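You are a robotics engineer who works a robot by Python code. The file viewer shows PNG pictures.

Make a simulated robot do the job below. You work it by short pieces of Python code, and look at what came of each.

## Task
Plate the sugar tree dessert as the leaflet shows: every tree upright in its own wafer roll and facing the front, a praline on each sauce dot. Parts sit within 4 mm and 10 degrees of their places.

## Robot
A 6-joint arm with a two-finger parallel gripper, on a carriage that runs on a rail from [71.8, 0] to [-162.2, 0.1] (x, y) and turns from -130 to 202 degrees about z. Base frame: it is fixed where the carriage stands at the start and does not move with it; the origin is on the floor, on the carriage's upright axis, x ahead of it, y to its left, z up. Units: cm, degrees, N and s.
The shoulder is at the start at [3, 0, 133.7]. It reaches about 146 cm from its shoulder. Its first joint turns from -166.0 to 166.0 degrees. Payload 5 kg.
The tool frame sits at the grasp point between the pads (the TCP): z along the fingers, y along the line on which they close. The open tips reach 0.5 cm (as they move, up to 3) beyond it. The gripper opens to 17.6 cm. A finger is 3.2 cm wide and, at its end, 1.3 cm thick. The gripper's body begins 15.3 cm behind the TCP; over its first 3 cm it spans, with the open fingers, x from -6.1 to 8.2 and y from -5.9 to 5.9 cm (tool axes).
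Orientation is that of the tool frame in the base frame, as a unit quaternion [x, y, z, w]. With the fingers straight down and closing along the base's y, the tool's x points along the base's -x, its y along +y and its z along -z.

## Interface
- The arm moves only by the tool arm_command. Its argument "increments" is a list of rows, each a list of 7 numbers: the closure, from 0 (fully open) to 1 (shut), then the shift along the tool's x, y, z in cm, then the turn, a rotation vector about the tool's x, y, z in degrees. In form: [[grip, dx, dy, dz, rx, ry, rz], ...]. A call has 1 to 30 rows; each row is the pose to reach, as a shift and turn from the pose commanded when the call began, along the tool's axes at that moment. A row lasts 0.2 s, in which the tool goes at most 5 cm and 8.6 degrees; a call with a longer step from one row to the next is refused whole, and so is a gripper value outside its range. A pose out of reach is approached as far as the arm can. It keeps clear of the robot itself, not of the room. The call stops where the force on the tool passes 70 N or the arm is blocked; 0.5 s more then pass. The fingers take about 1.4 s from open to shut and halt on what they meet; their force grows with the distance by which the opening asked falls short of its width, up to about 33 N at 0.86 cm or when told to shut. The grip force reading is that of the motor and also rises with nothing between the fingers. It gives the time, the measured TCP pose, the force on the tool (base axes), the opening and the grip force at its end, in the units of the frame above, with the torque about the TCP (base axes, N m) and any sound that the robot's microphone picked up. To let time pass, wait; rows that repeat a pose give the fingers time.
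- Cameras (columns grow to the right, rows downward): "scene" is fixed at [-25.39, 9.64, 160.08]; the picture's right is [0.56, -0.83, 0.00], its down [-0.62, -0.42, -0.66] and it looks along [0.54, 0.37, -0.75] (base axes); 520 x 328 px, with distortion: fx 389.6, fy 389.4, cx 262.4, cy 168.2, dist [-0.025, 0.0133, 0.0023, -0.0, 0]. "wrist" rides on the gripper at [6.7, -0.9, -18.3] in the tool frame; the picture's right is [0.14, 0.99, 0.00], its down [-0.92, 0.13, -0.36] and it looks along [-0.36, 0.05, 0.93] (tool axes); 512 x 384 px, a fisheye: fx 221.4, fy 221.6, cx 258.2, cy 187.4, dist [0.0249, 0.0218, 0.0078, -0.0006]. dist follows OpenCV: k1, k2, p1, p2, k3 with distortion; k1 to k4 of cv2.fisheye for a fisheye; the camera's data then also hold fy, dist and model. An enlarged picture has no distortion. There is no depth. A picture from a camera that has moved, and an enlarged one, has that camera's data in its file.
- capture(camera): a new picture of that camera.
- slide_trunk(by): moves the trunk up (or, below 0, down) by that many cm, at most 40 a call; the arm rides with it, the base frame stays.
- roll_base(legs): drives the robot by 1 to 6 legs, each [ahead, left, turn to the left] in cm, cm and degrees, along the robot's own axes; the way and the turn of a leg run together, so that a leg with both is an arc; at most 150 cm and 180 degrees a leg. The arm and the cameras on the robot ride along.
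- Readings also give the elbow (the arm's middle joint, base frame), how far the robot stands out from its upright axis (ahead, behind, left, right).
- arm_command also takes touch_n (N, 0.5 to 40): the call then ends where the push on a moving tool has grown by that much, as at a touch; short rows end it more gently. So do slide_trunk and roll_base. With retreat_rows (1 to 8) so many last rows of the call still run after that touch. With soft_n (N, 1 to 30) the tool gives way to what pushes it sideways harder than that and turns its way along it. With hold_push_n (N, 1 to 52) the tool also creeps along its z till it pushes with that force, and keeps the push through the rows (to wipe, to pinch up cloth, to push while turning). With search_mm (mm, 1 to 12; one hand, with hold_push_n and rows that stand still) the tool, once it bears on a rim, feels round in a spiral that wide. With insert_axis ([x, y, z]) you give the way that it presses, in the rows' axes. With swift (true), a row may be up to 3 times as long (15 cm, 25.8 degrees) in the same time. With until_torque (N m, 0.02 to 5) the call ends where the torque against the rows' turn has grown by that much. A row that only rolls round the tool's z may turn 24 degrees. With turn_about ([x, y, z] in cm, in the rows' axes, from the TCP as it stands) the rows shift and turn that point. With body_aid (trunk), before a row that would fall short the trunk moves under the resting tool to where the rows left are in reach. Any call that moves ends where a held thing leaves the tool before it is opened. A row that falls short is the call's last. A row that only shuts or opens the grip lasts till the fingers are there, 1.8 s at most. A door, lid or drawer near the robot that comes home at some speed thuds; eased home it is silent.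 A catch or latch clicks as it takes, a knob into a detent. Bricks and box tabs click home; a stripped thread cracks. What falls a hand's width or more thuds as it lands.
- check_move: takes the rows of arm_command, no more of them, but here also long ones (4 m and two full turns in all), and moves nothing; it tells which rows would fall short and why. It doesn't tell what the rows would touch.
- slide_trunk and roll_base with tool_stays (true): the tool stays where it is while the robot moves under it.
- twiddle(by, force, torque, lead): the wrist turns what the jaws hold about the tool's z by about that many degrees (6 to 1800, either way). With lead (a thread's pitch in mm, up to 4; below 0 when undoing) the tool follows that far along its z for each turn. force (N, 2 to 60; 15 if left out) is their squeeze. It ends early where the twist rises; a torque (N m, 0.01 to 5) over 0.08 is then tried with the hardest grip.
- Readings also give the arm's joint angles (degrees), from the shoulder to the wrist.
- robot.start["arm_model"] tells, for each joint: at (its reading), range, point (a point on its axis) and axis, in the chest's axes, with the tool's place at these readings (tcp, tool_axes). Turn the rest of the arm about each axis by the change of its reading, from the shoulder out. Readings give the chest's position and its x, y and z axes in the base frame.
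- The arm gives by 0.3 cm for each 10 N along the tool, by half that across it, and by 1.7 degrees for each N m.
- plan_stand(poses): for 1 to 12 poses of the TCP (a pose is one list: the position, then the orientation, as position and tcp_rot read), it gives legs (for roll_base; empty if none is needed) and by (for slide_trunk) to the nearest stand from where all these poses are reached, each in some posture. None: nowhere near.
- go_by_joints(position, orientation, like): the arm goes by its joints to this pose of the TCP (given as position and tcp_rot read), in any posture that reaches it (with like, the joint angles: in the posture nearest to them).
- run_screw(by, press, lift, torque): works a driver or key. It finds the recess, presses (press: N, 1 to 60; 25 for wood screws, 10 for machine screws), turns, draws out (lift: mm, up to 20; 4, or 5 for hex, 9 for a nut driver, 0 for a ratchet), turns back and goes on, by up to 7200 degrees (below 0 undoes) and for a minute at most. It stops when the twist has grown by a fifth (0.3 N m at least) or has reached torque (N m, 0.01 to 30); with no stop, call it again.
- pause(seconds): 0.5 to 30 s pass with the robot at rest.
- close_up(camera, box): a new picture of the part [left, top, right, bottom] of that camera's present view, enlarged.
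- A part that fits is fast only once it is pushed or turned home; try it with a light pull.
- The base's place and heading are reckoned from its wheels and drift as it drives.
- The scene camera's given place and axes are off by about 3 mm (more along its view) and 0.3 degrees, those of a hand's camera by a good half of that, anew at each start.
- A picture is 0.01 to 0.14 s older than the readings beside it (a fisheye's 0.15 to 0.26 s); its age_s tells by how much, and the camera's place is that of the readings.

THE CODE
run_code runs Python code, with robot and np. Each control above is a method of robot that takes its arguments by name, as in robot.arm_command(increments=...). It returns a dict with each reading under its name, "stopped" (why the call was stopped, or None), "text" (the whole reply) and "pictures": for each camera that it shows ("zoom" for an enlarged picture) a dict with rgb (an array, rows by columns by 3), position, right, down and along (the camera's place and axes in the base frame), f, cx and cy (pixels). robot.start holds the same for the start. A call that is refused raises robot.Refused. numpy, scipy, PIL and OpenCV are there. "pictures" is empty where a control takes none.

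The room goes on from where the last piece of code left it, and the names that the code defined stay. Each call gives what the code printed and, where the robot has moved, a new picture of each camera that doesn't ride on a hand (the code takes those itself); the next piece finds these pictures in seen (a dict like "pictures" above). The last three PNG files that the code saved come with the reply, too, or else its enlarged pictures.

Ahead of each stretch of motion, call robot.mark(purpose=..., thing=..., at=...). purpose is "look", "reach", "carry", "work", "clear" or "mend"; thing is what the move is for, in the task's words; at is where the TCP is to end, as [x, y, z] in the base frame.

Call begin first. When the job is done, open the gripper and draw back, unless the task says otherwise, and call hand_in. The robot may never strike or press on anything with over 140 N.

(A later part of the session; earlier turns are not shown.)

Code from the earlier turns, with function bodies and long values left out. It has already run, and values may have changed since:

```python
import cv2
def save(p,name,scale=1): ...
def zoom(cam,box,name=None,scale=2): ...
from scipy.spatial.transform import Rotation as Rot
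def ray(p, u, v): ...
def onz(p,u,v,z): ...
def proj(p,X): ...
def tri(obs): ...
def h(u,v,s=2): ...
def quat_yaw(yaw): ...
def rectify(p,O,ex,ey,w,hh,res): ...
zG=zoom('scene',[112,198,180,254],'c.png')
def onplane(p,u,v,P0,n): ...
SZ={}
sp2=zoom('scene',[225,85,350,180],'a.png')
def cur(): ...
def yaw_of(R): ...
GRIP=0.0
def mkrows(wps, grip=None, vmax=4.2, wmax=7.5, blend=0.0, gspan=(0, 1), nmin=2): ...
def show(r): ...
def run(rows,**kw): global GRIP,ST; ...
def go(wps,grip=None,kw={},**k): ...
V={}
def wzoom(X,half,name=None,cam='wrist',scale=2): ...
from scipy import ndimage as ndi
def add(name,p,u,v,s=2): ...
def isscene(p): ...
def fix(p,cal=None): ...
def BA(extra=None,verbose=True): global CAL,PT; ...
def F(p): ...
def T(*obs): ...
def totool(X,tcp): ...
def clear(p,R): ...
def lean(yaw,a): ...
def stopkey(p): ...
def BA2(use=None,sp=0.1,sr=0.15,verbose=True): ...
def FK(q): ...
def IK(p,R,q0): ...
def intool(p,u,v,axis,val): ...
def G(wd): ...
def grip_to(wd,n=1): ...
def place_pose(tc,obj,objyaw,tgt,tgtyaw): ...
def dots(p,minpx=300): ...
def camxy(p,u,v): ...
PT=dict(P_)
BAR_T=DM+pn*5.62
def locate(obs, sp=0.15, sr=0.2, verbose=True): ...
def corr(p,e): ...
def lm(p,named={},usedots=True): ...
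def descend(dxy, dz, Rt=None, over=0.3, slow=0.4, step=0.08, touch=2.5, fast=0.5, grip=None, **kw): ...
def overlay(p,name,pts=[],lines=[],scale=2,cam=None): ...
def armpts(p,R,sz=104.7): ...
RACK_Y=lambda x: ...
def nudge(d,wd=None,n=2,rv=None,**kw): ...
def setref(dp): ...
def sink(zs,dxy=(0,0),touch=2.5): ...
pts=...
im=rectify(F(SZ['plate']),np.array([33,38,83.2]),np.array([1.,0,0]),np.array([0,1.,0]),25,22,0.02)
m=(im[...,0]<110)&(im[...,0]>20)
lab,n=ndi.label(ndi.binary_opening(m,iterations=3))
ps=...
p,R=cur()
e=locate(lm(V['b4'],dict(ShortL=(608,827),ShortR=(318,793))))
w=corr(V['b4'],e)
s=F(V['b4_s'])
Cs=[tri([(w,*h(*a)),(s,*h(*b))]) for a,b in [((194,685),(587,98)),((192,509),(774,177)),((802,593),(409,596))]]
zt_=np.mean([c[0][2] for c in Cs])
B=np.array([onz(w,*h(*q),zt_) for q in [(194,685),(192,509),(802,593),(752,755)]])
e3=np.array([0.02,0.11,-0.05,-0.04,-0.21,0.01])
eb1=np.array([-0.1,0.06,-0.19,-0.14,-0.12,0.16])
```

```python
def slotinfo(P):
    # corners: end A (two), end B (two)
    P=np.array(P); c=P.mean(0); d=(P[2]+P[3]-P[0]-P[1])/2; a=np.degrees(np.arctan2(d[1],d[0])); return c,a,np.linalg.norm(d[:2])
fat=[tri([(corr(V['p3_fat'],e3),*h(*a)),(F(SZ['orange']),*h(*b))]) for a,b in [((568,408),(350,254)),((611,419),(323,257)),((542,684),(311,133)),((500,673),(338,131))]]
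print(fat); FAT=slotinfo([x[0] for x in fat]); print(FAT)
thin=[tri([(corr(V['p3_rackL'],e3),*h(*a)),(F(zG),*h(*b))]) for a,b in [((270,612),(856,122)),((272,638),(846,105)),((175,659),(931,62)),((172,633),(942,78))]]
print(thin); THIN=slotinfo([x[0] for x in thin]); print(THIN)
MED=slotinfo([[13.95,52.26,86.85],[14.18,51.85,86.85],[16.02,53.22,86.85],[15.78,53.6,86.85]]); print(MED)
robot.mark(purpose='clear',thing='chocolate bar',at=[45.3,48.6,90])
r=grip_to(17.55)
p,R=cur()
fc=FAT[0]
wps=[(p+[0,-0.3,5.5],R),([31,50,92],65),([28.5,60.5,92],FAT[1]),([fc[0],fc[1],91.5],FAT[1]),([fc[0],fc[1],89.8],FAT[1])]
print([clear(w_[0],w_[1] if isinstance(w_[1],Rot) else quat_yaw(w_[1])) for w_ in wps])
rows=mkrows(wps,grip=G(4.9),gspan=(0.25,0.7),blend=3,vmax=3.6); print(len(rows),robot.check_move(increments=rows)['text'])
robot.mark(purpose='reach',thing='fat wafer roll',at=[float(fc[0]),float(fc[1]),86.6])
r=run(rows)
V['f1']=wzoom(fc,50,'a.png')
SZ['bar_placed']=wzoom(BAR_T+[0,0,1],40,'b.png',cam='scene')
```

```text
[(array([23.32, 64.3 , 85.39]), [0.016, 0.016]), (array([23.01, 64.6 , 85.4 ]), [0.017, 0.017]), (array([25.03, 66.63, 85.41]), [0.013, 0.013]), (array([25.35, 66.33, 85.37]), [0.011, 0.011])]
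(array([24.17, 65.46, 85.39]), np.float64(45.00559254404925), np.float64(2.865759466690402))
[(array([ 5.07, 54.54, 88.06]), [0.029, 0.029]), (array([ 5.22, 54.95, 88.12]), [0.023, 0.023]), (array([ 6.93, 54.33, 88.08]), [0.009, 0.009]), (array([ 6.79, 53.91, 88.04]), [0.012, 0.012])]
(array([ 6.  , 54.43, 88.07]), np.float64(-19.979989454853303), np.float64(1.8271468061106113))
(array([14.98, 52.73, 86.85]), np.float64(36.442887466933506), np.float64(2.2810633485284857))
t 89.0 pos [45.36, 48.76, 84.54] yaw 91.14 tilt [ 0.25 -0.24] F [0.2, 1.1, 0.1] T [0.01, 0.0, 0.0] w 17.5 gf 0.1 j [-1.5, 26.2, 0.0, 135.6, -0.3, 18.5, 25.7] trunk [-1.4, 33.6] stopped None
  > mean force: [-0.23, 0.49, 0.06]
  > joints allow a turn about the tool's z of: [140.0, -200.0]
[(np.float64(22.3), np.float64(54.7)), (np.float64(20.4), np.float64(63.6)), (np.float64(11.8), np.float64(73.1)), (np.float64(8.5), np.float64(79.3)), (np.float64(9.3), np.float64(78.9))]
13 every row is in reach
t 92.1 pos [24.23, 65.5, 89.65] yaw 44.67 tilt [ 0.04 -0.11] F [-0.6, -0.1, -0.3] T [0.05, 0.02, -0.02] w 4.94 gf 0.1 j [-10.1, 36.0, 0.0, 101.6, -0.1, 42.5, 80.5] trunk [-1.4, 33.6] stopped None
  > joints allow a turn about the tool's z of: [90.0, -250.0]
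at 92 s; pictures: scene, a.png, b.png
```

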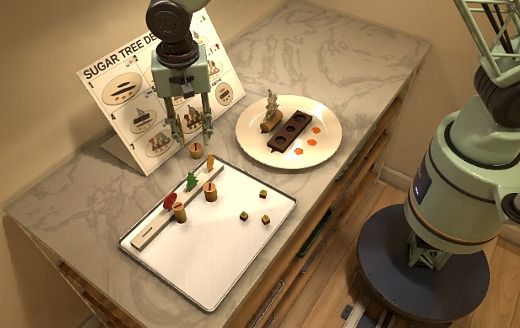

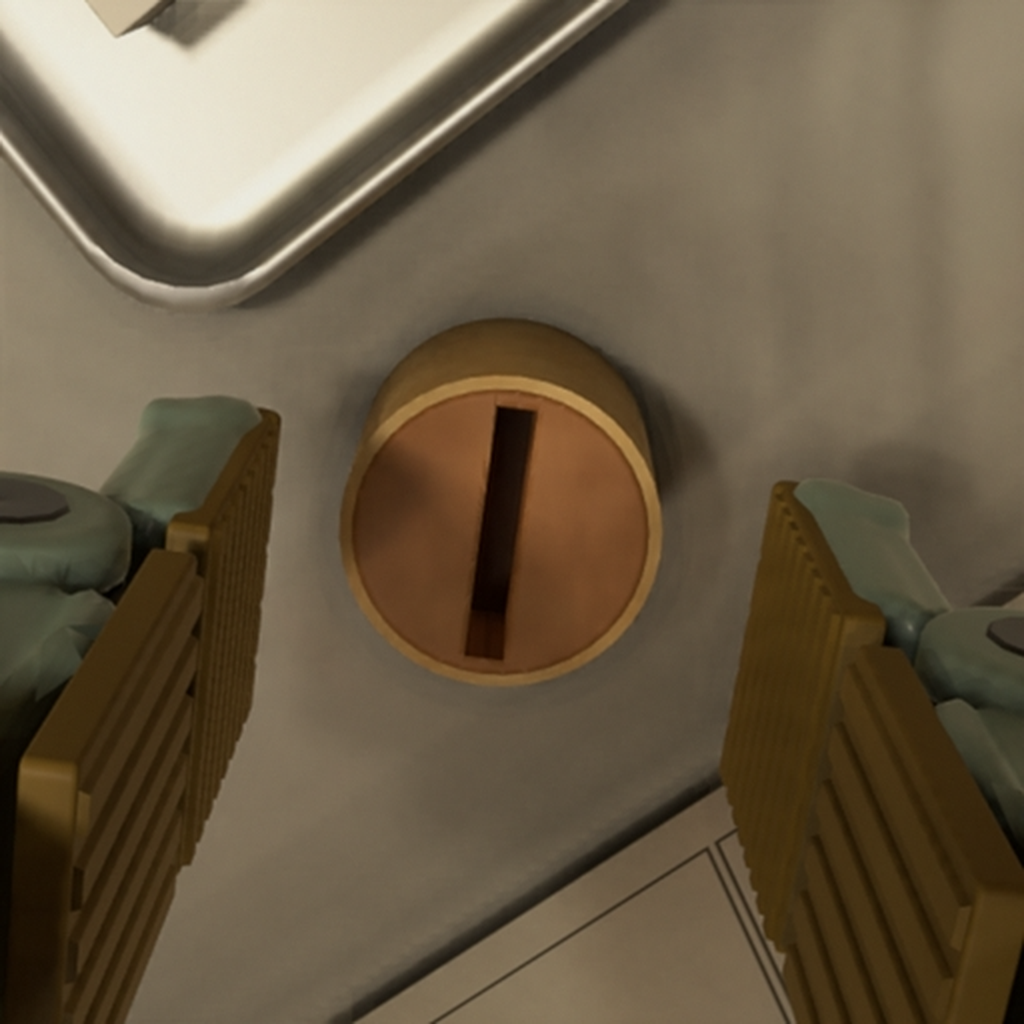

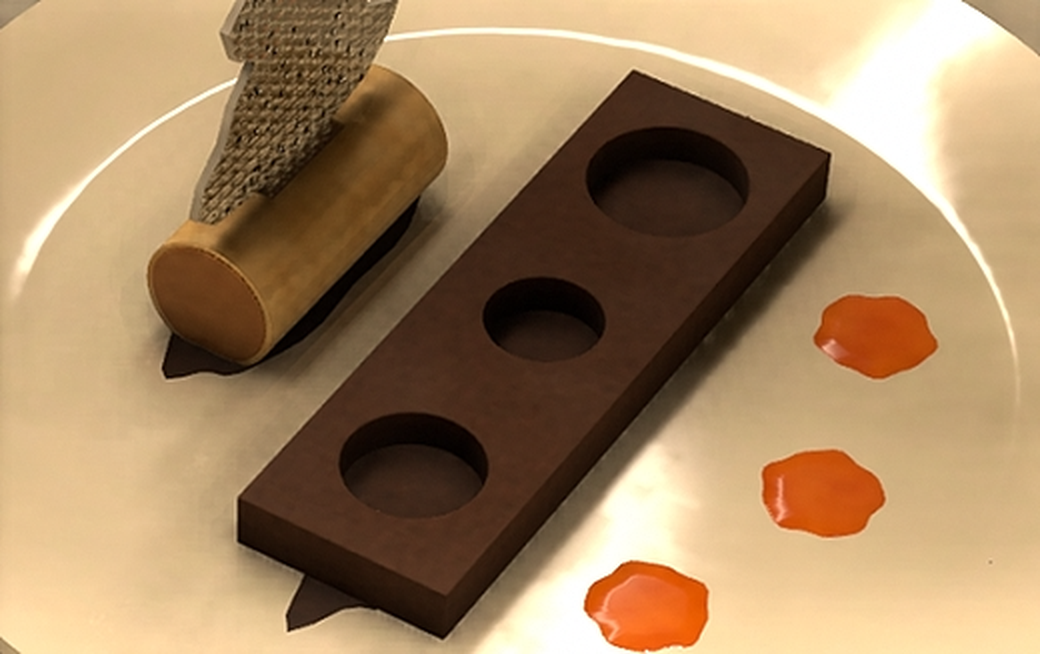

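```python
def circ(cam,P,z):
    Pr=np.array([onz(cam,*h(*q),z)[:2] for q in P]); A=np.c_[2*Pr,np.ones(len(Pr))]; sol=np.linalg.lstsq(A,(Pr**2).sum(1),rcond=None)[0]
    return np.array([sol[0],sol[1],z]),2*np.sqrt(sol[2]+sol[0]**2+sol[1]**2)
w=F(V['f1']); tc=w['tcp']
c,dia=circ(w,[(340,525),(663,538),(505,375),(497,687)],85.39); print(c,dia,totool(c,tc))
sl=slotinfo([onz(w,*h(*q),85.39) for q in [(495,404),(538,409),(503,660),(463,656)]]); print(sl,totool(sl[0],tc))
s=F(SZ['bar_placed']); BZ=84.55
for k,q in dict(pBR=(634,70),pFR=(831,154),pFL=(447,596),pBL=(238,499)).items(): PT[k]=onz(s,*h(*q),BZ); print(k,PT[k])
HOLE={}
for k,P in dict(fat=[(586,181),(750,183),(669,127),(667,237)],thin=[(483,319),(606,320),(545,277),(544,362)],med=[(339,465),(489,466),(414,412),(414,519)]).items():
    HOLE[k]=circ(s,P,BZ); print(k,HOLE[k])
for z in (83.7,83.6,83.5): print(z,onz(s,*h(669,158),z), HOLE['fat'][0], np.linalg.norm(onz(s,*h(669,158),z)[:2]-HOLE['fat'][0][:2]))
for z in (82.1,82.2,82.3): print(z,np.linalg.norm(onz(w,*h(510,318),z)[:2]-c[:2]))
```

```text
[24.09 65.39 85.39] 3.515104333974366 [0.17 0.03 4.26]
(array([24.11, 65.37, 85.39]), np.float64(45.119781616277294), np.float64(2.866525451103281)) [0.17 0.   4.26]
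pBR [53.55 51.36 84.55]
pFR [53.6  46.21 84.55]
pFL [37.08 45.92 84.55]
pBL [36.96 51.06 84.55]
fat (array([50.72, 48.76, 84.55]), np.float64(3.67974256363507))
thin (array([45.33, 48.66, 84.55]), np.float64(2.6908811504999623))
med (array([39.92, 48.56, 84.55]), np.float64(3.198513036843549))
83.7 [52.27 49.59 83.7 ] [50.72 48.76 84.55] 1.7633098195734267
83.6 [52.38 49.64 83.6 ] [50.72 48.76 84.55] 1.8778482091483972
83.5 [52.48 49.69 83.5 ] [50.72 48.76 84.55] 1.9923882353600295
82.1 1.7088450201893834
82.2 1.7288945034524061
82.3 1.7489439868281478
at 92 s; pictures: none, as the robot has not moved
```

```python
d=tc[1].apply([0.22,0.01,0]); 
r=nudge([d[0],d[1],-2.95],wd=4.3,n=4,rv=[0,0,0.4])
r=grip_to(3.15,2)
V['f2']=wzoom(FAT[0],50,'a.png')
V['f2_s']=wzoom(FAT[0]+[0,0,-0.5],26,'b.png',cam='scene')
```

```text
t 93.6 pos [24.08, 65.42, 86.68] yaw 45.03 tilt [-0.24  0.27] F [1.0, -0.6, 1.2] T [0.06, 0.0, -0.04] w 4.23 gf 0.1 j [-10.3, 37.6, 0.0, 102.8, -0.1, 39.3, 80.2] trunk [-1.4, 33.6] stopped None
  > joints allow a turn about the tool's z of: [90.0, -250.0]
t 94.3 pos [24.08, 65.44, 86.67] yaw 45.03 tilt [-0.24  0.27] F [-0.2, -1.1, 0.6] T [-0.01, -0.01, -0.01] w 3.53 gf 9.0 j [-10.3, 37.6, 0.0, 102.8, -0.1, 39.3, 80.2] trunk [-1.4, 33.6] stopped None
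  > mean force: [-0.2, -0.26, 0.0]
  > joints allow a turn about the tool's z of: [90.0, -250.0]
at 94 s; pictures: scene, a.png, b.png
```

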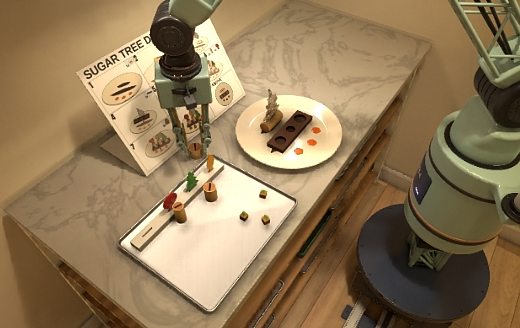

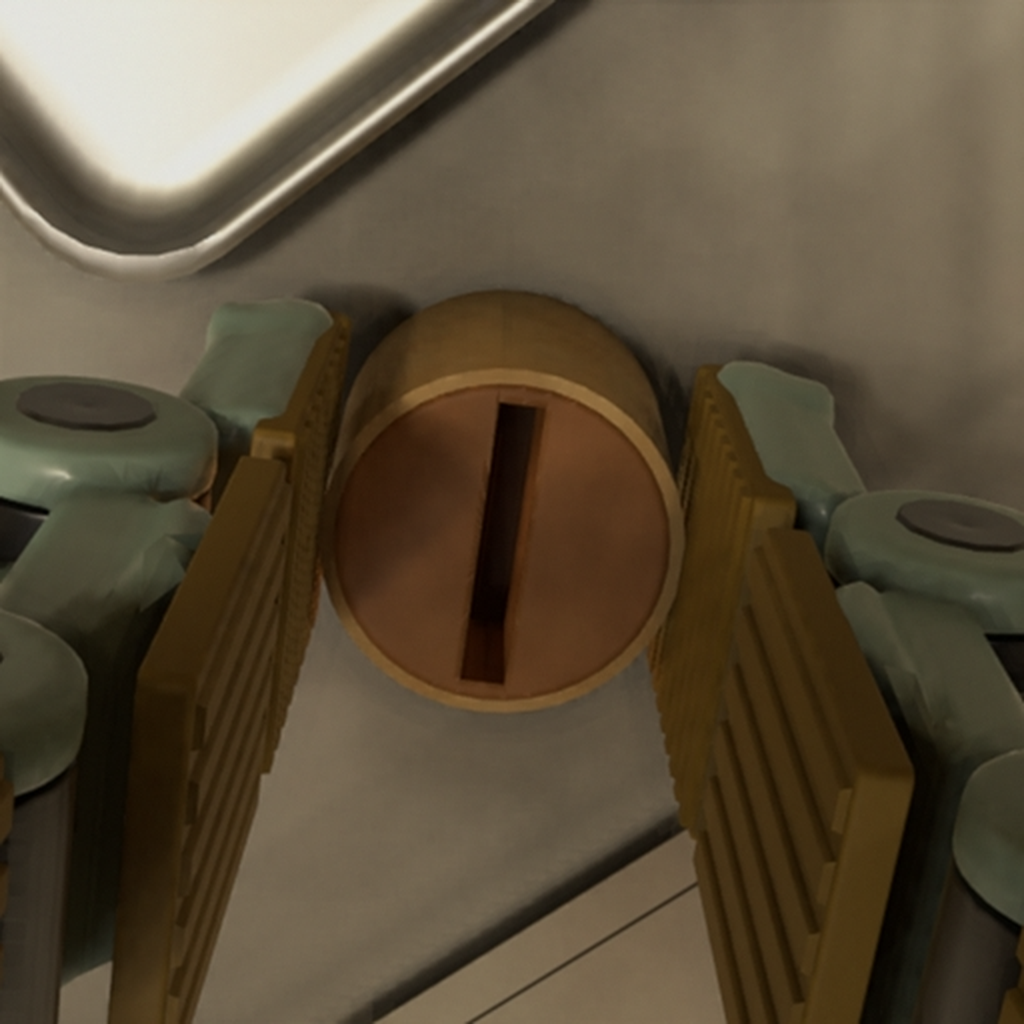

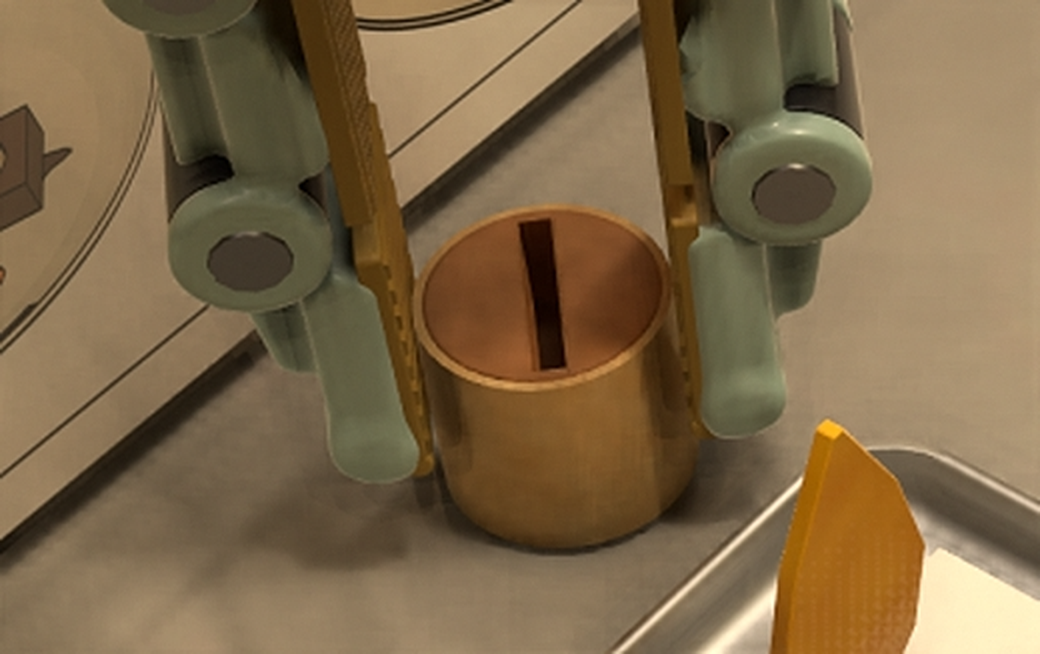

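```python
w=F(V['f2']); tc=w['tcp']
c,dia=circ(w,[(323,535),(684,545),(508,368),(499,713)],85.39); print(c,dia,totool(c,tc))
sl=slotinfo([onz(w,*h(*q),85.39) for q in [(497,402),(544,406),(504,685),(459,681)]]); print(sl,totool(sl[0],tc))
BYAW=0.95
setref(np.r_[FAT[0][:2]-c[:2],0]); p,R=cur()
Pp,Rp=place_pose((p,R),FAT[0],sl[1],[*HOLE['fat'][0][:2],83.65+3.11],BYAW); print(Pp,yaw_of(Rp))
hov=Pp+[0,0,0.9+0.5]
wps=[(p+[0,0,4.6],R),([30,60,91.3],30),([34,47.5,91.3],Rp),(np.r_[hov[:2]+[0,-0.4],91.5],Rp),(hov,Rp)]
rows=mkrows(wps,blend=3,vmax=3.6); print(len(rows),robot.check_move(increments=rows)['text'])
robot.mark(purpose='carry',thing='fat wafer roll',at=[float(x) for x in Pp])
r=run(rows)
V['f3']=wzoom([46,47.5,84.5],105,'a.png')
V['f3b']=wzoom(HOLE['fat'][0]+[0,0,1.2],40,'b.png')
V['f3_s']=wzoom(HOLE['fat'][0]+[0,0,1.5],22,'c.png',cam='scene')
```

```text
[24.15 65.52 85.39] 3.4794271511521275 [-0.11 -0.    1.28]
(array([24.18, 65.52, 85.39]), np.float64(45.43751447013944), np.float64(2.863257929341901)) [-0.13 -0.03  1.28]
[50.61 48.75 88.04] 0.5407920983838975
14 every row is in reach
t 97.6 pos [50.56, 48.65, 89.75] yaw 0.46 tilt [-0.    0.11] F [-0.6, -0.3, -0.5] T [0.03, 0.0, 0.01] w 3.53 gf 8.9 j [3.9, 19.8, 0.0, 136.5, -0.3, 23.7, 110.7] trunk [-1.4, 33.6] stopped None
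  > joints allow a turn about the tool's z of: [60.0, -280.0]
at 98 s; pictures: scene, a.png, b.png, c.png
```

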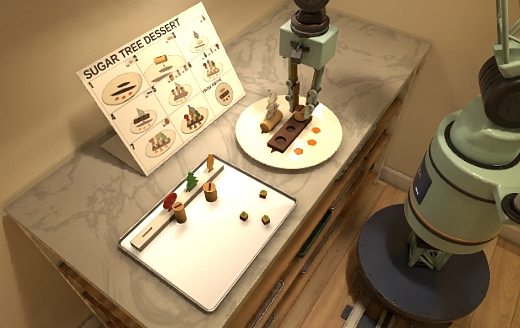

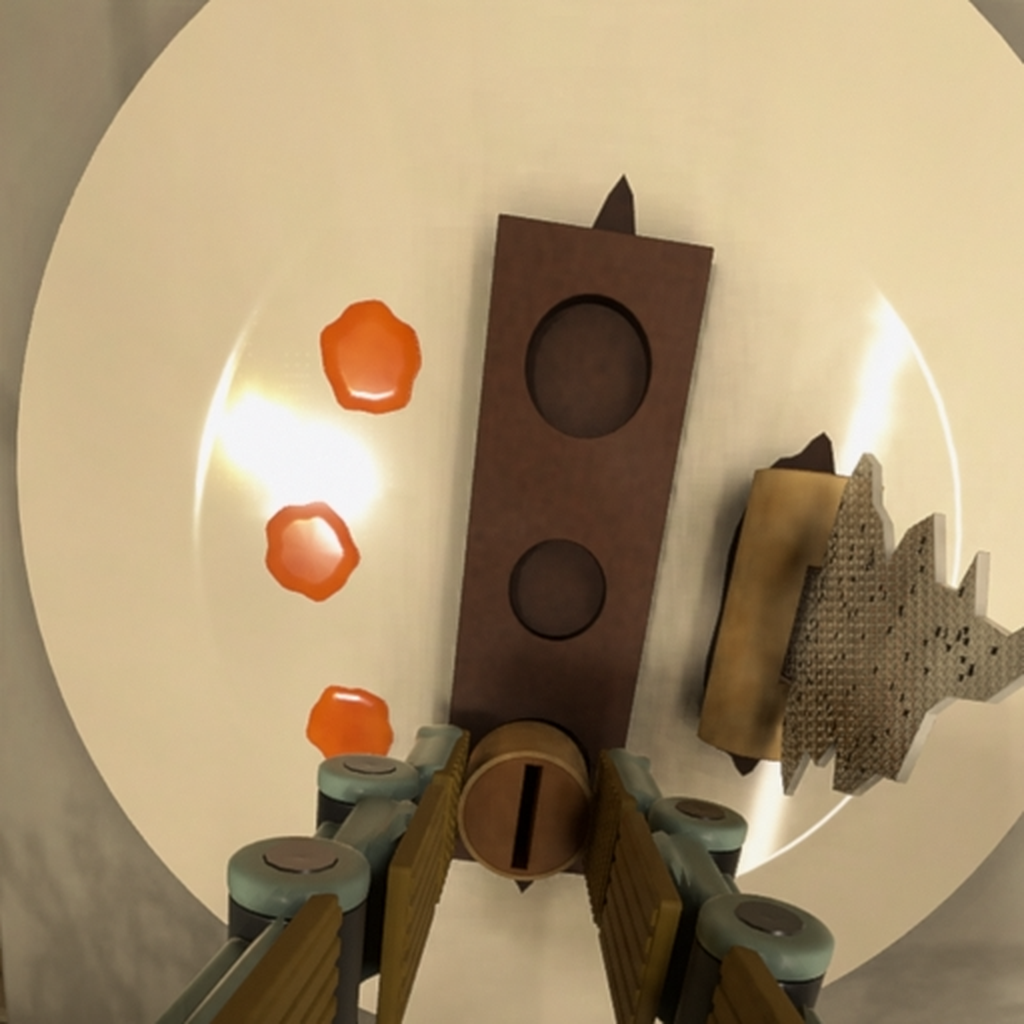

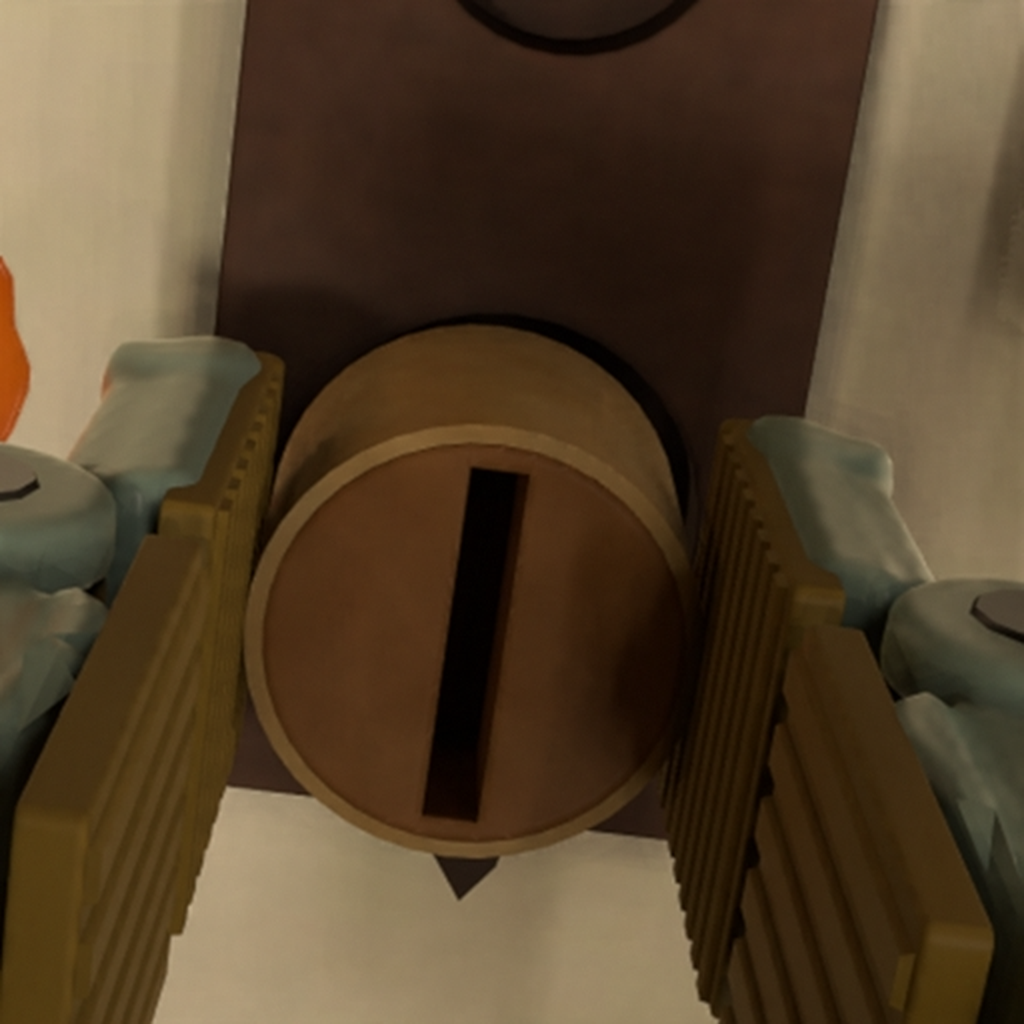

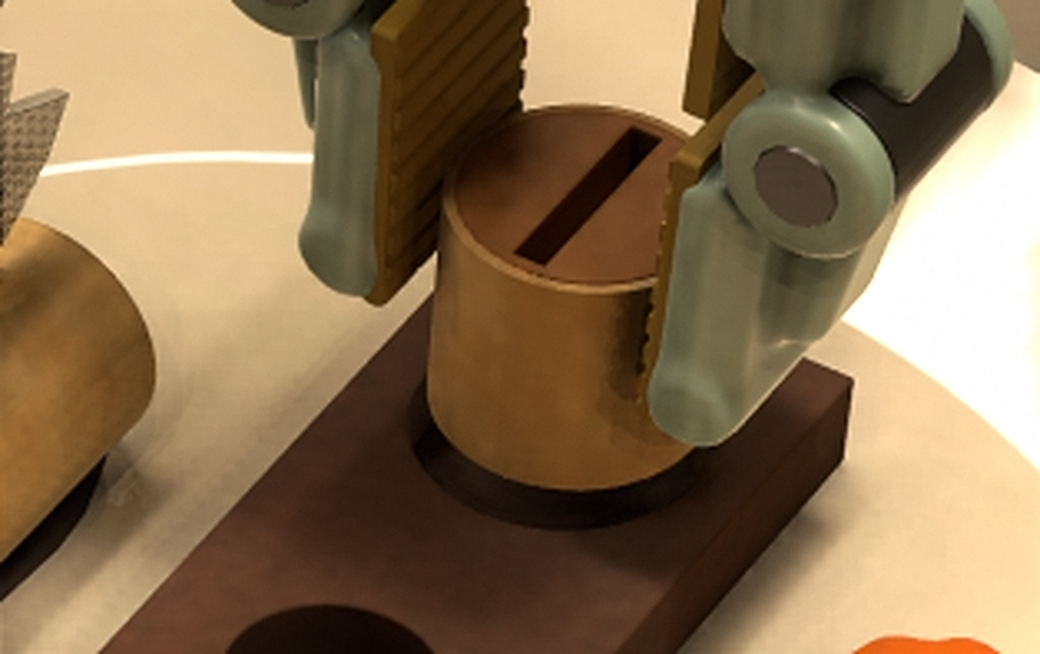

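```python
o=lm(V['f3'],dict(LongL=(624,175),ShortL=(824,432),pFL=(499,214),pBL=(713,247)),usedots=False)+lm(V['f3b'],dict(LongR=(459,900)),usedots=False)
o+=[(HOLE['thin'][0],V['f3'],*h(558,590))]
e=locate(o)
w=corr(V['f3b'],e); s=F(V['f3_s'])
Q=[tri([(w,*h(*a)),(s,*h(*b))]) for a,b in [((471,467),(548,265)),((530,475),(513,254)),((478,821),(629,126)),((422,816),(661,139))]]
print(Q); sl=slotinfo([q[0] for q in Q]); print(sl)
print(circ(w,[(245,630),(478,424),(470,857),(300,790),(620,470)],sl[0][2]))
for hh in (3.0,3.1,3.2):
    zb=sl[0][2]-hh
    print(hh,circ(w,[(280,455),(345,365),(480,323),(590,362),(665,460)],zb),circ(s,[(428,405),(480,463),(575,492),(650,478),(690,447)],zb))
print('hole',HOLE['fat'],circ(w,[(400,335),(480,314),(590,340),(660,400),(690,470)],BZ),circ(s,[(411,435),(460,500),(570,529),(650,515),(695,470)],BZ))
```

```text
locate [ 0.04  0.02 -0.02  0.03  0.32 -0.18] res mm [0.13 0.16 0.12 0.33 0.23 0.35]
[(array([49.2 , 48.33, 88.48]), [0.038, 0.038]), (array([49.19, 48.79, 88.44]), [0.017, 0.017]), (array([51.97, 48.82, 88.49]), [0.008, 0.008]), (array([52.  , 48.39, 88.47]), [0.008, 0.008])]
(array([50.59, 48.58, 88.47]), np.float64(0.8747560725329533), np.float64(2.7866661025161923))
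(array([50.57, 48.59, 88.47]), np.float64(3.4833528505303293))
3.0 (array([50.52, 48.54, 85.47]), np.float64(3.449222730880675)) (array([50.41, 48.47, 85.47]), np.float64(3.4223624890912956))
3.1 (array([50.55, 48.54, 85.37]), np.float64(3.4645569322846708)) (array([50.51, 48.52, 85.37]), np.float64(3.42694506009415))
3.2 (array([50.58, 48.55, 85.27]), np.float64(3.479891133681027)) (array([50.61, 48.57, 85.27]), np.float64(3.4315276311004763))
hole (array([50.72, 48.76, 84.55]), np.float64(3.67974256363507)) (array([50.7 , 48.73, 84.55]), np.float64(3.6103742845507525)) (array([50.73, 48.72, 84.55]), np.float64(3.617066522284517))
at 98 s; pictures: none, as the robot has not moved
```

```python
r=nudge([0.145,0.175,-0.5],n=2)
V['f4b']=wzoom(HOLE['fat'][0]+[0,0,0.8],40,'a.png')
V['f4_s']=wzoom(HOLE['fat'][0]+[0,0,1.5],22,'b.png',cam='scene')
```

```text
t 98.2 pos [50.75, 49.04, 89.23] yaw 0.57 tilt [0.11 0.12] F [0.3, -1.1, 1.9] T [-0.05, 0.0, 0.03] w 3.53 gf 8.9 j [4.0, 20.4, 0.0, 136.4, -0.6, 23.1, 110.8] trunk [-1.4, 33.6] stopped None
  > joints allow a turn about the tool's z of: [60.0, -280.0]
at 98 s; pictures: scene, a.png, b.png
```

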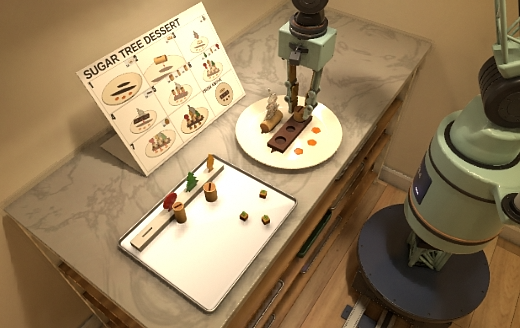

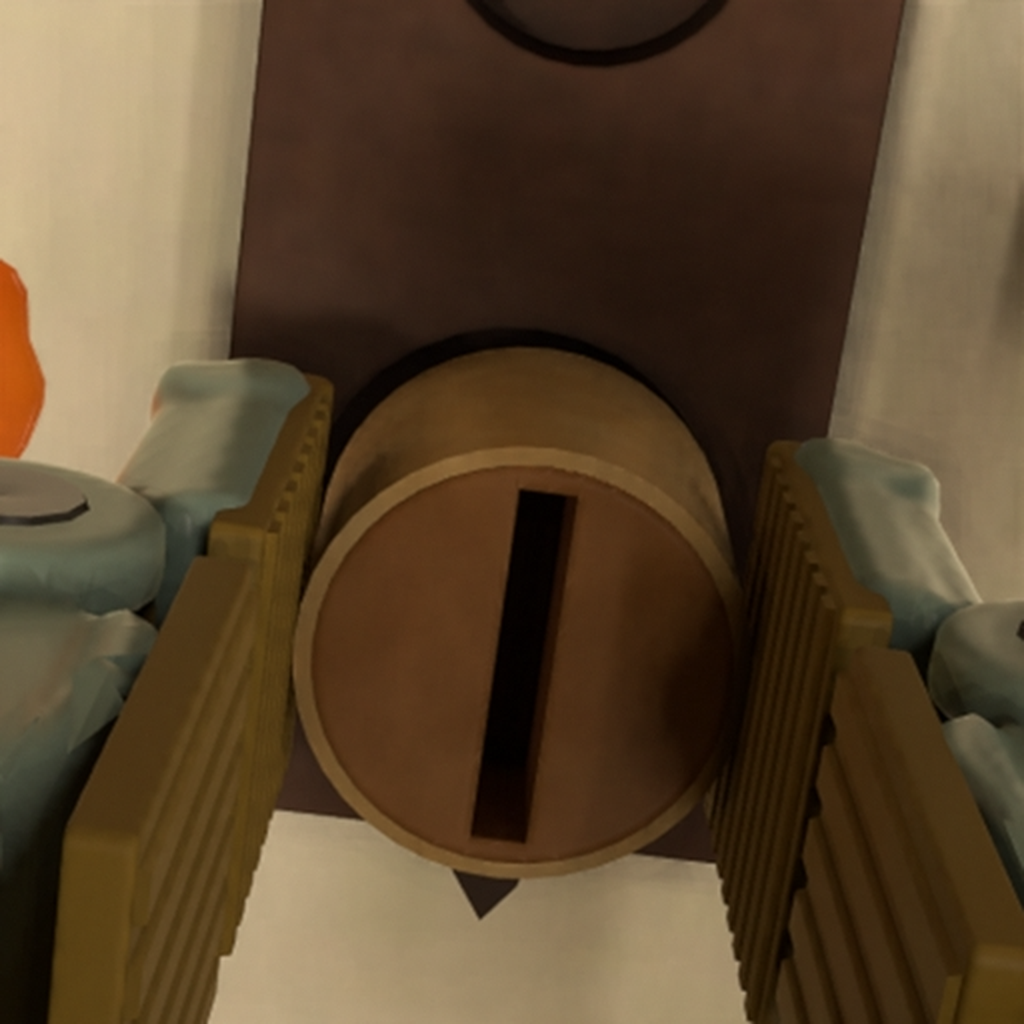

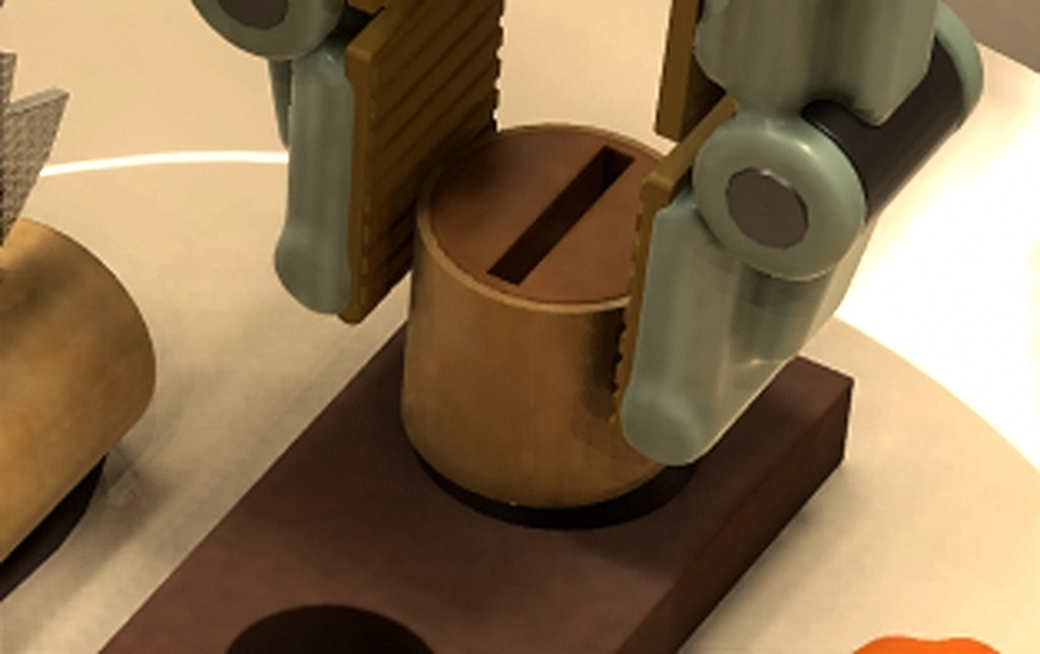

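```python
V['f4']=wzoom([46,47.5,84.5],105,'a.png')
def refine(p,X,cam=None,win=5):
    c=cam or F(p); uv=proj(c,X)[0].astype(np.float32)
    g=cv2.cvtColor(p['rgb'],cv2.COLOR_RGB2GRAY)
    return uv
def track(pref,eref,p,X,half=0.55,res=0.0125,search=0.6,e=np.zeros(6)):
    # find landmark X (world, on a level plane) in picture p, by matching the level patch around it in pref
    ex_,ey_=np.array([1.,0,0]),np.array([0,1.,0])
    A=rectify(corr(pref,eref),X-[half,half,0],ex_,ey_,2*half,2*half,res); H_=half+search
    Bq=rectify(corr(p,e),X-[H_,H_,0],ex_,ey_,2*H_,2*H_,res)
    m=cv2.matchTemplate(Bq[...,1].astype(np.float32),A[...,1].astype(np.float32),cv2.TM_CCOEFF_NORMED)
    j,i=np.unravel_index(m.argmax(),m.shape)
    dx=i*res-search; dy=(Bq.shape[0]-A.shape[0]-j)*res-search
    return proj(corr(p,e),X+[dx,dy,0])[0],m.max()
REF=(V['f3'],e.copy())
def autoloc(p,names,ref=None,extra=[],thr=0.85):
    pref,eref=ref or REF; o=list(extra)
    for k in names:
        X=PT[k]; q=proj(F(p),X)[0]
        if not (8<q[0]<504 and 8<q[1]<504): continue
        uv,sc=track(pref,eref,p,X,half=1.35 if k[0]=='d' else 0.55)
        if sc>thr: o.append((X,p,*uv))
        else: print('skip',k,round(sc,2))
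    return locate(o)
e4=autoloc(V['f4'],['LongL','ShortL','pFL','pBL','d0','d1'],extra=lm(V['f4b'],dict(LongR=(480,919)),usedots=False))
w=corr(V['f4b'],e4); s=F(V['f4_s'])
Q=[tri([(w,*h(*a)),(s,*h(*b))]) for a,b in [((520,489),(519,283)),((578,497),(486,273)),((527,843),(603,145)),((471,837),(635,158))]]
print(Q); sl=slotinfo([q[0] for q in Q]); print(sl)
print(circ(w,[(330,480),(400,385),(520,347),(640,385),(712,480)],sl[0][2]-3.17),circ(w,[(335,420),(420,353),(520,328),(600,346),(670,400)],BZ))
```

```text
locate [-0.06 -0.12  0.15 -0.03  0.21 -0.08] res mm [0.07 0.03 0.06 0.01 0.08 0.08 0.03]
[(array([49.28, 48.67, 87.99]), [0.03, 0.03]), (array([49.29, 49.11, 87.92]), [0.042, 0.042]), (array([52.11, 49.16, 87.95]), [0.046, 0.046]), (array([52.12, 48.72, 87.94]), [0.045, 0.045])]
(array([50.7 , 48.91, 87.95]), np.float64(0.9091454893280816), np.float64(2.8263403190468206))
(array([50.72, 48.84, 84.78]), np.float64(3.4836087168310095)) (array([50.72, 48.76, 84.55]), np.float64(3.6636319006990807))
at 98 s; pictures: a.png
```

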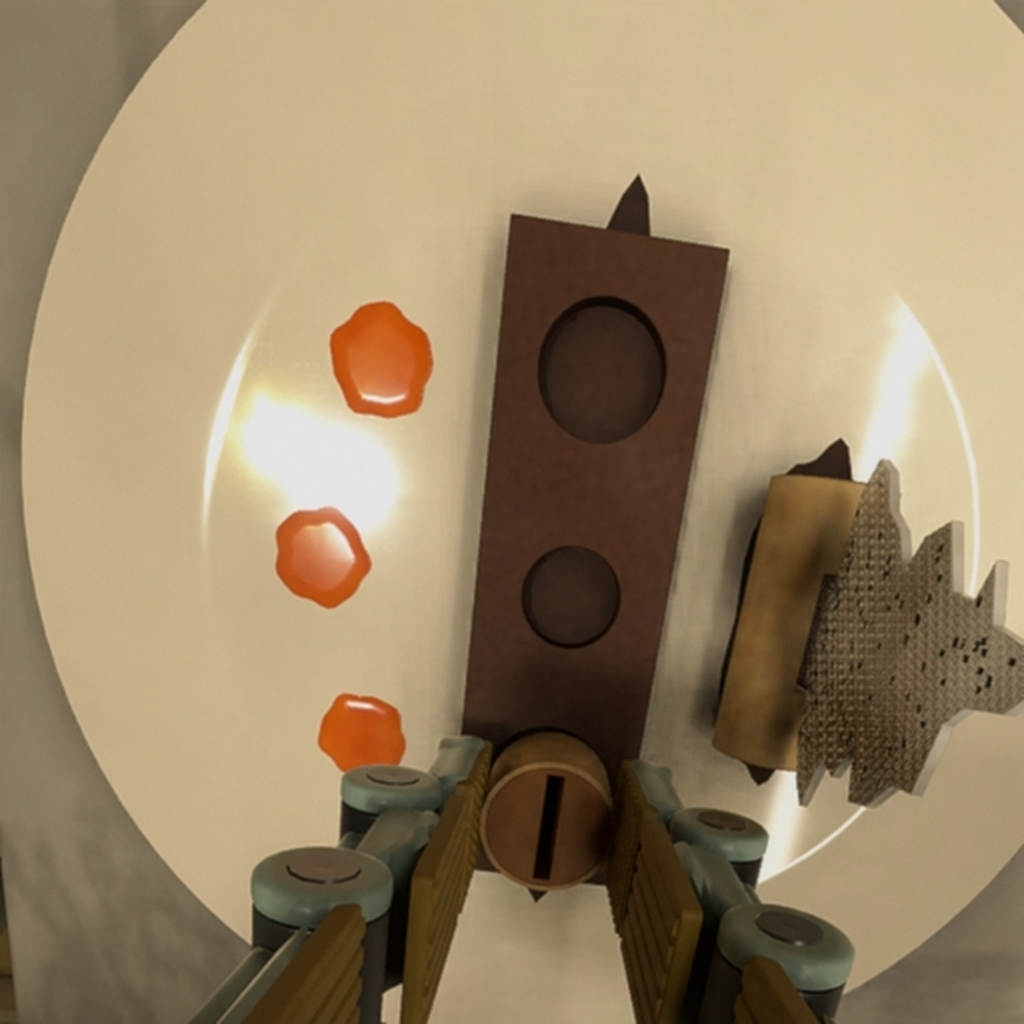

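```python
p0,R0=cur()
pts=[(0,-0.10,0.0),(0,-0.10,0.08),(0,-0.10,0.18),(0,-0.10,0.3),(0,-0.10,0.5),(0,-0.10,0.72),(0,-0.10,0.88)]+[(0,-0.10,z) for z in np.arange(0.97,1.5,0.07)]
r=run([[GRIP]+[float(x) for x in R0.inv().apply([a,b,-z])]+[0,0,0] for a,b,z in pts],touch_n=2.5); print(p0[2]-r['position'][2])
V['f5b']=wzoom(HOLE['fat'][0]+[0,0,0.8],40,'a.png')
V['f5_s']=wzoom(HOLE['fat'][0]+[0,0,1.5],22,'b.png',cam='scene')
```

```text
t 99.1 pos [50.75, 49.04, 89.24] yaw 0.69 tilt [0.34 0.12] F [0.5, 0.0, 0.2] T [0.04, 0.01, 0.0] w 3.53 gf 8.9 j [4.0, 20.4, 0.0, 136.4, -0.8, 23.1, 111.0] trunk [-1.4, 33.6] stopped stopped in row 2: the force on the tool changed by as much as was asked; the commanded pose now lies on the row's line, as far along as the tool got
  > joints allow a turn about the tool's z of: [60.0, -280.0]
  > stopped in row 2: the force on the tool changed by as much as was asked; the commanded pose now lies on the row's line, as far along as the tool got
-0.009999999999990905
at 99 s; pictures: scene, a.png, b.png
```

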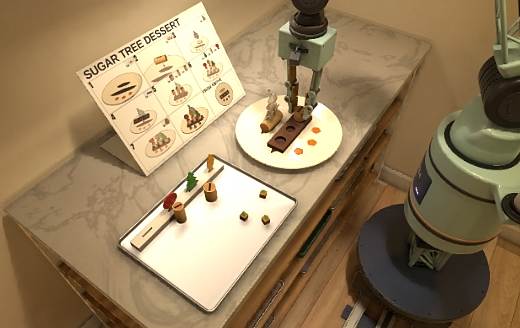

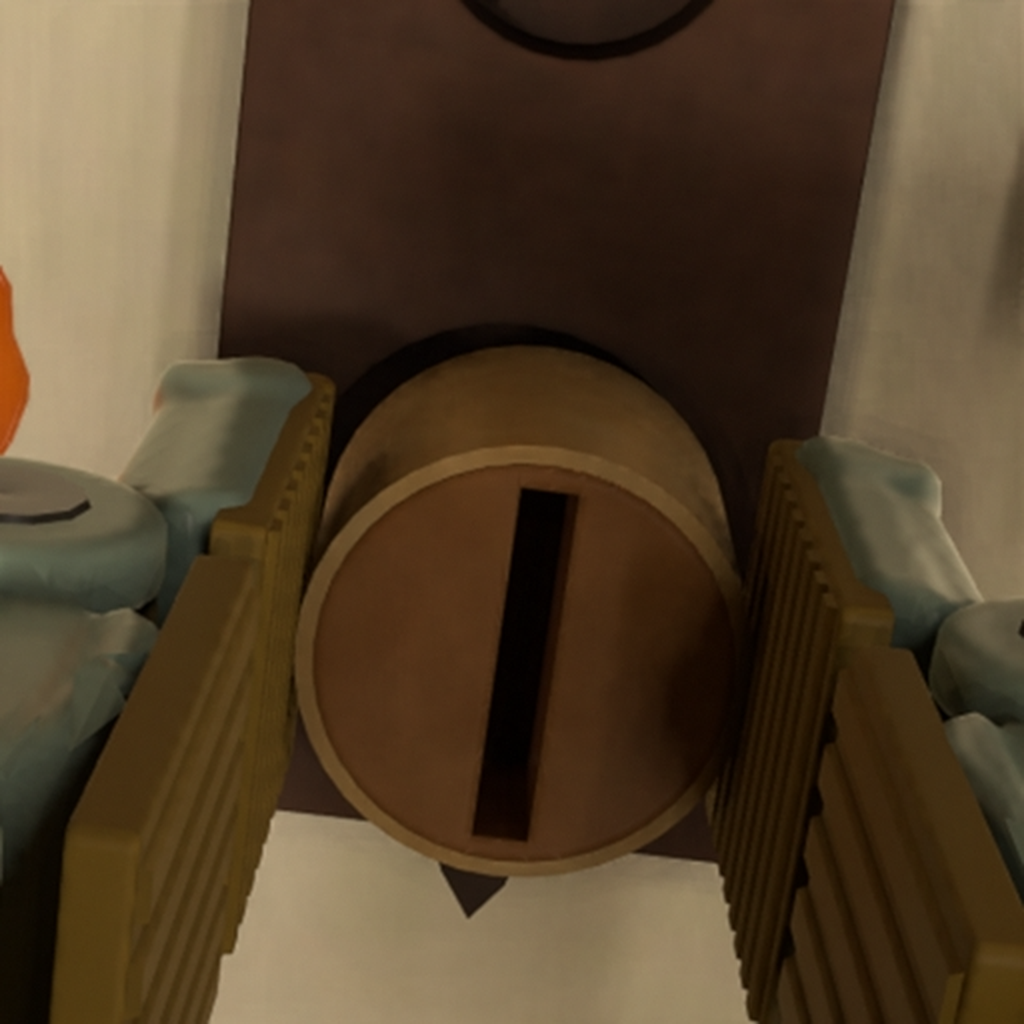

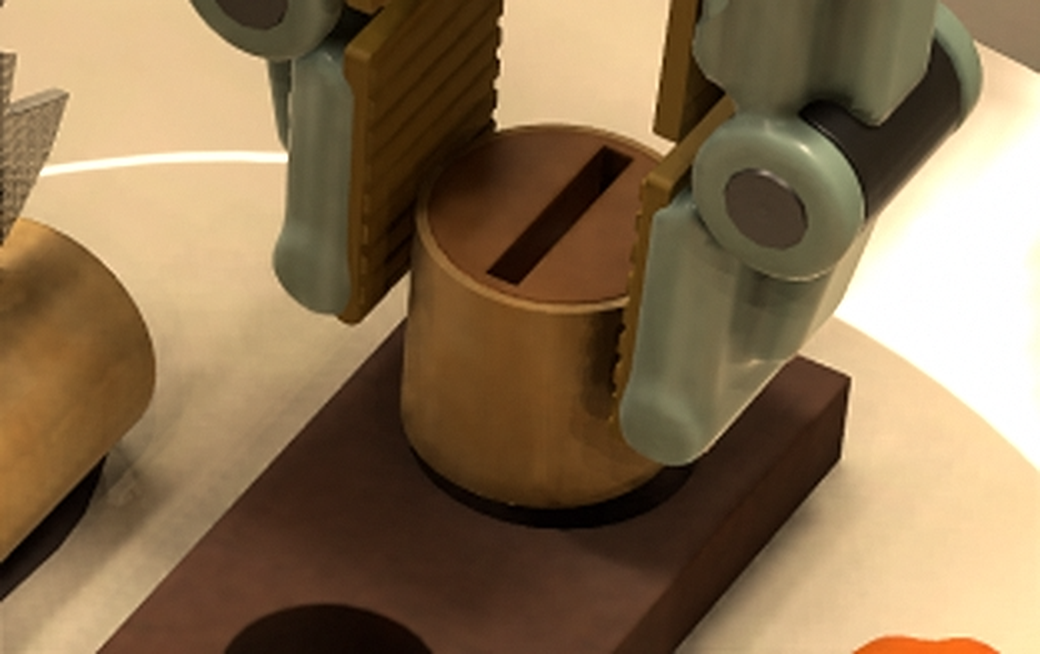

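```python
def nudge(d,wd=None,n=2,rv=None,hold=1,**kw):
    p0,R0=cur(); g=GRIP if wd is None else G(wd)
    rvt=np.zeros(3) if rv is None else R0.inv().apply(rv)
    rows=[[GRIP+(g-GRIP)*(k+1)/n]+[float(x) for x in R0.inv().apply(np.array(d,float)*(k+1)/n)]+[float(x) for x in rvt*(k+1)/n] for k in range(n)]
    return run(rows+[rows[-1]]*hold,**kw)
robot.mark(purpose='carry',thing='fat wafer roll',at=[50.6,48.75,88.3])
r=nudge([0,-0.14,0.1],n=1,hold=2)
V['f6']=wzoom([46,47.5,84.5],105)
V['f6b']=wzoom(HOLE['fat'][0]+[0,0,0.8],40,'a.png')
V['f6_s']=wzoom(HOLE['fat'][0]+[0,0,1.5],22,'b.png',cam='scene')
e6=autoloc(V['f6'],['LongL','ShortL','d0','d1','pFL','pBL'])
```

```text
t 99.7 pos [50.73, 48.83, 89.34] yaw 0.69 tilt [0.34 0.12] F [0.6, 0.9, -1.3] T [0.03, 0.01, -0.02] w 3.53 gf 9.3 j [4.0, 20.2, 0.0, 136.6, -0.8, 23.1, 111.0] trunk [-1.4, 33.6] stopped None
  > mean force: [0.11, -0.33, 0.24]
  > joints allow a turn about the tool's z of: [60.0, -280.0]
locate [-0.19 -0.04 -0.07  0.03  0.06 -0.12] res mm [0.06 0.06 0.03 0.06 0.03 0.11]
at 100 s; pictures: scene, a.png, b.png
```

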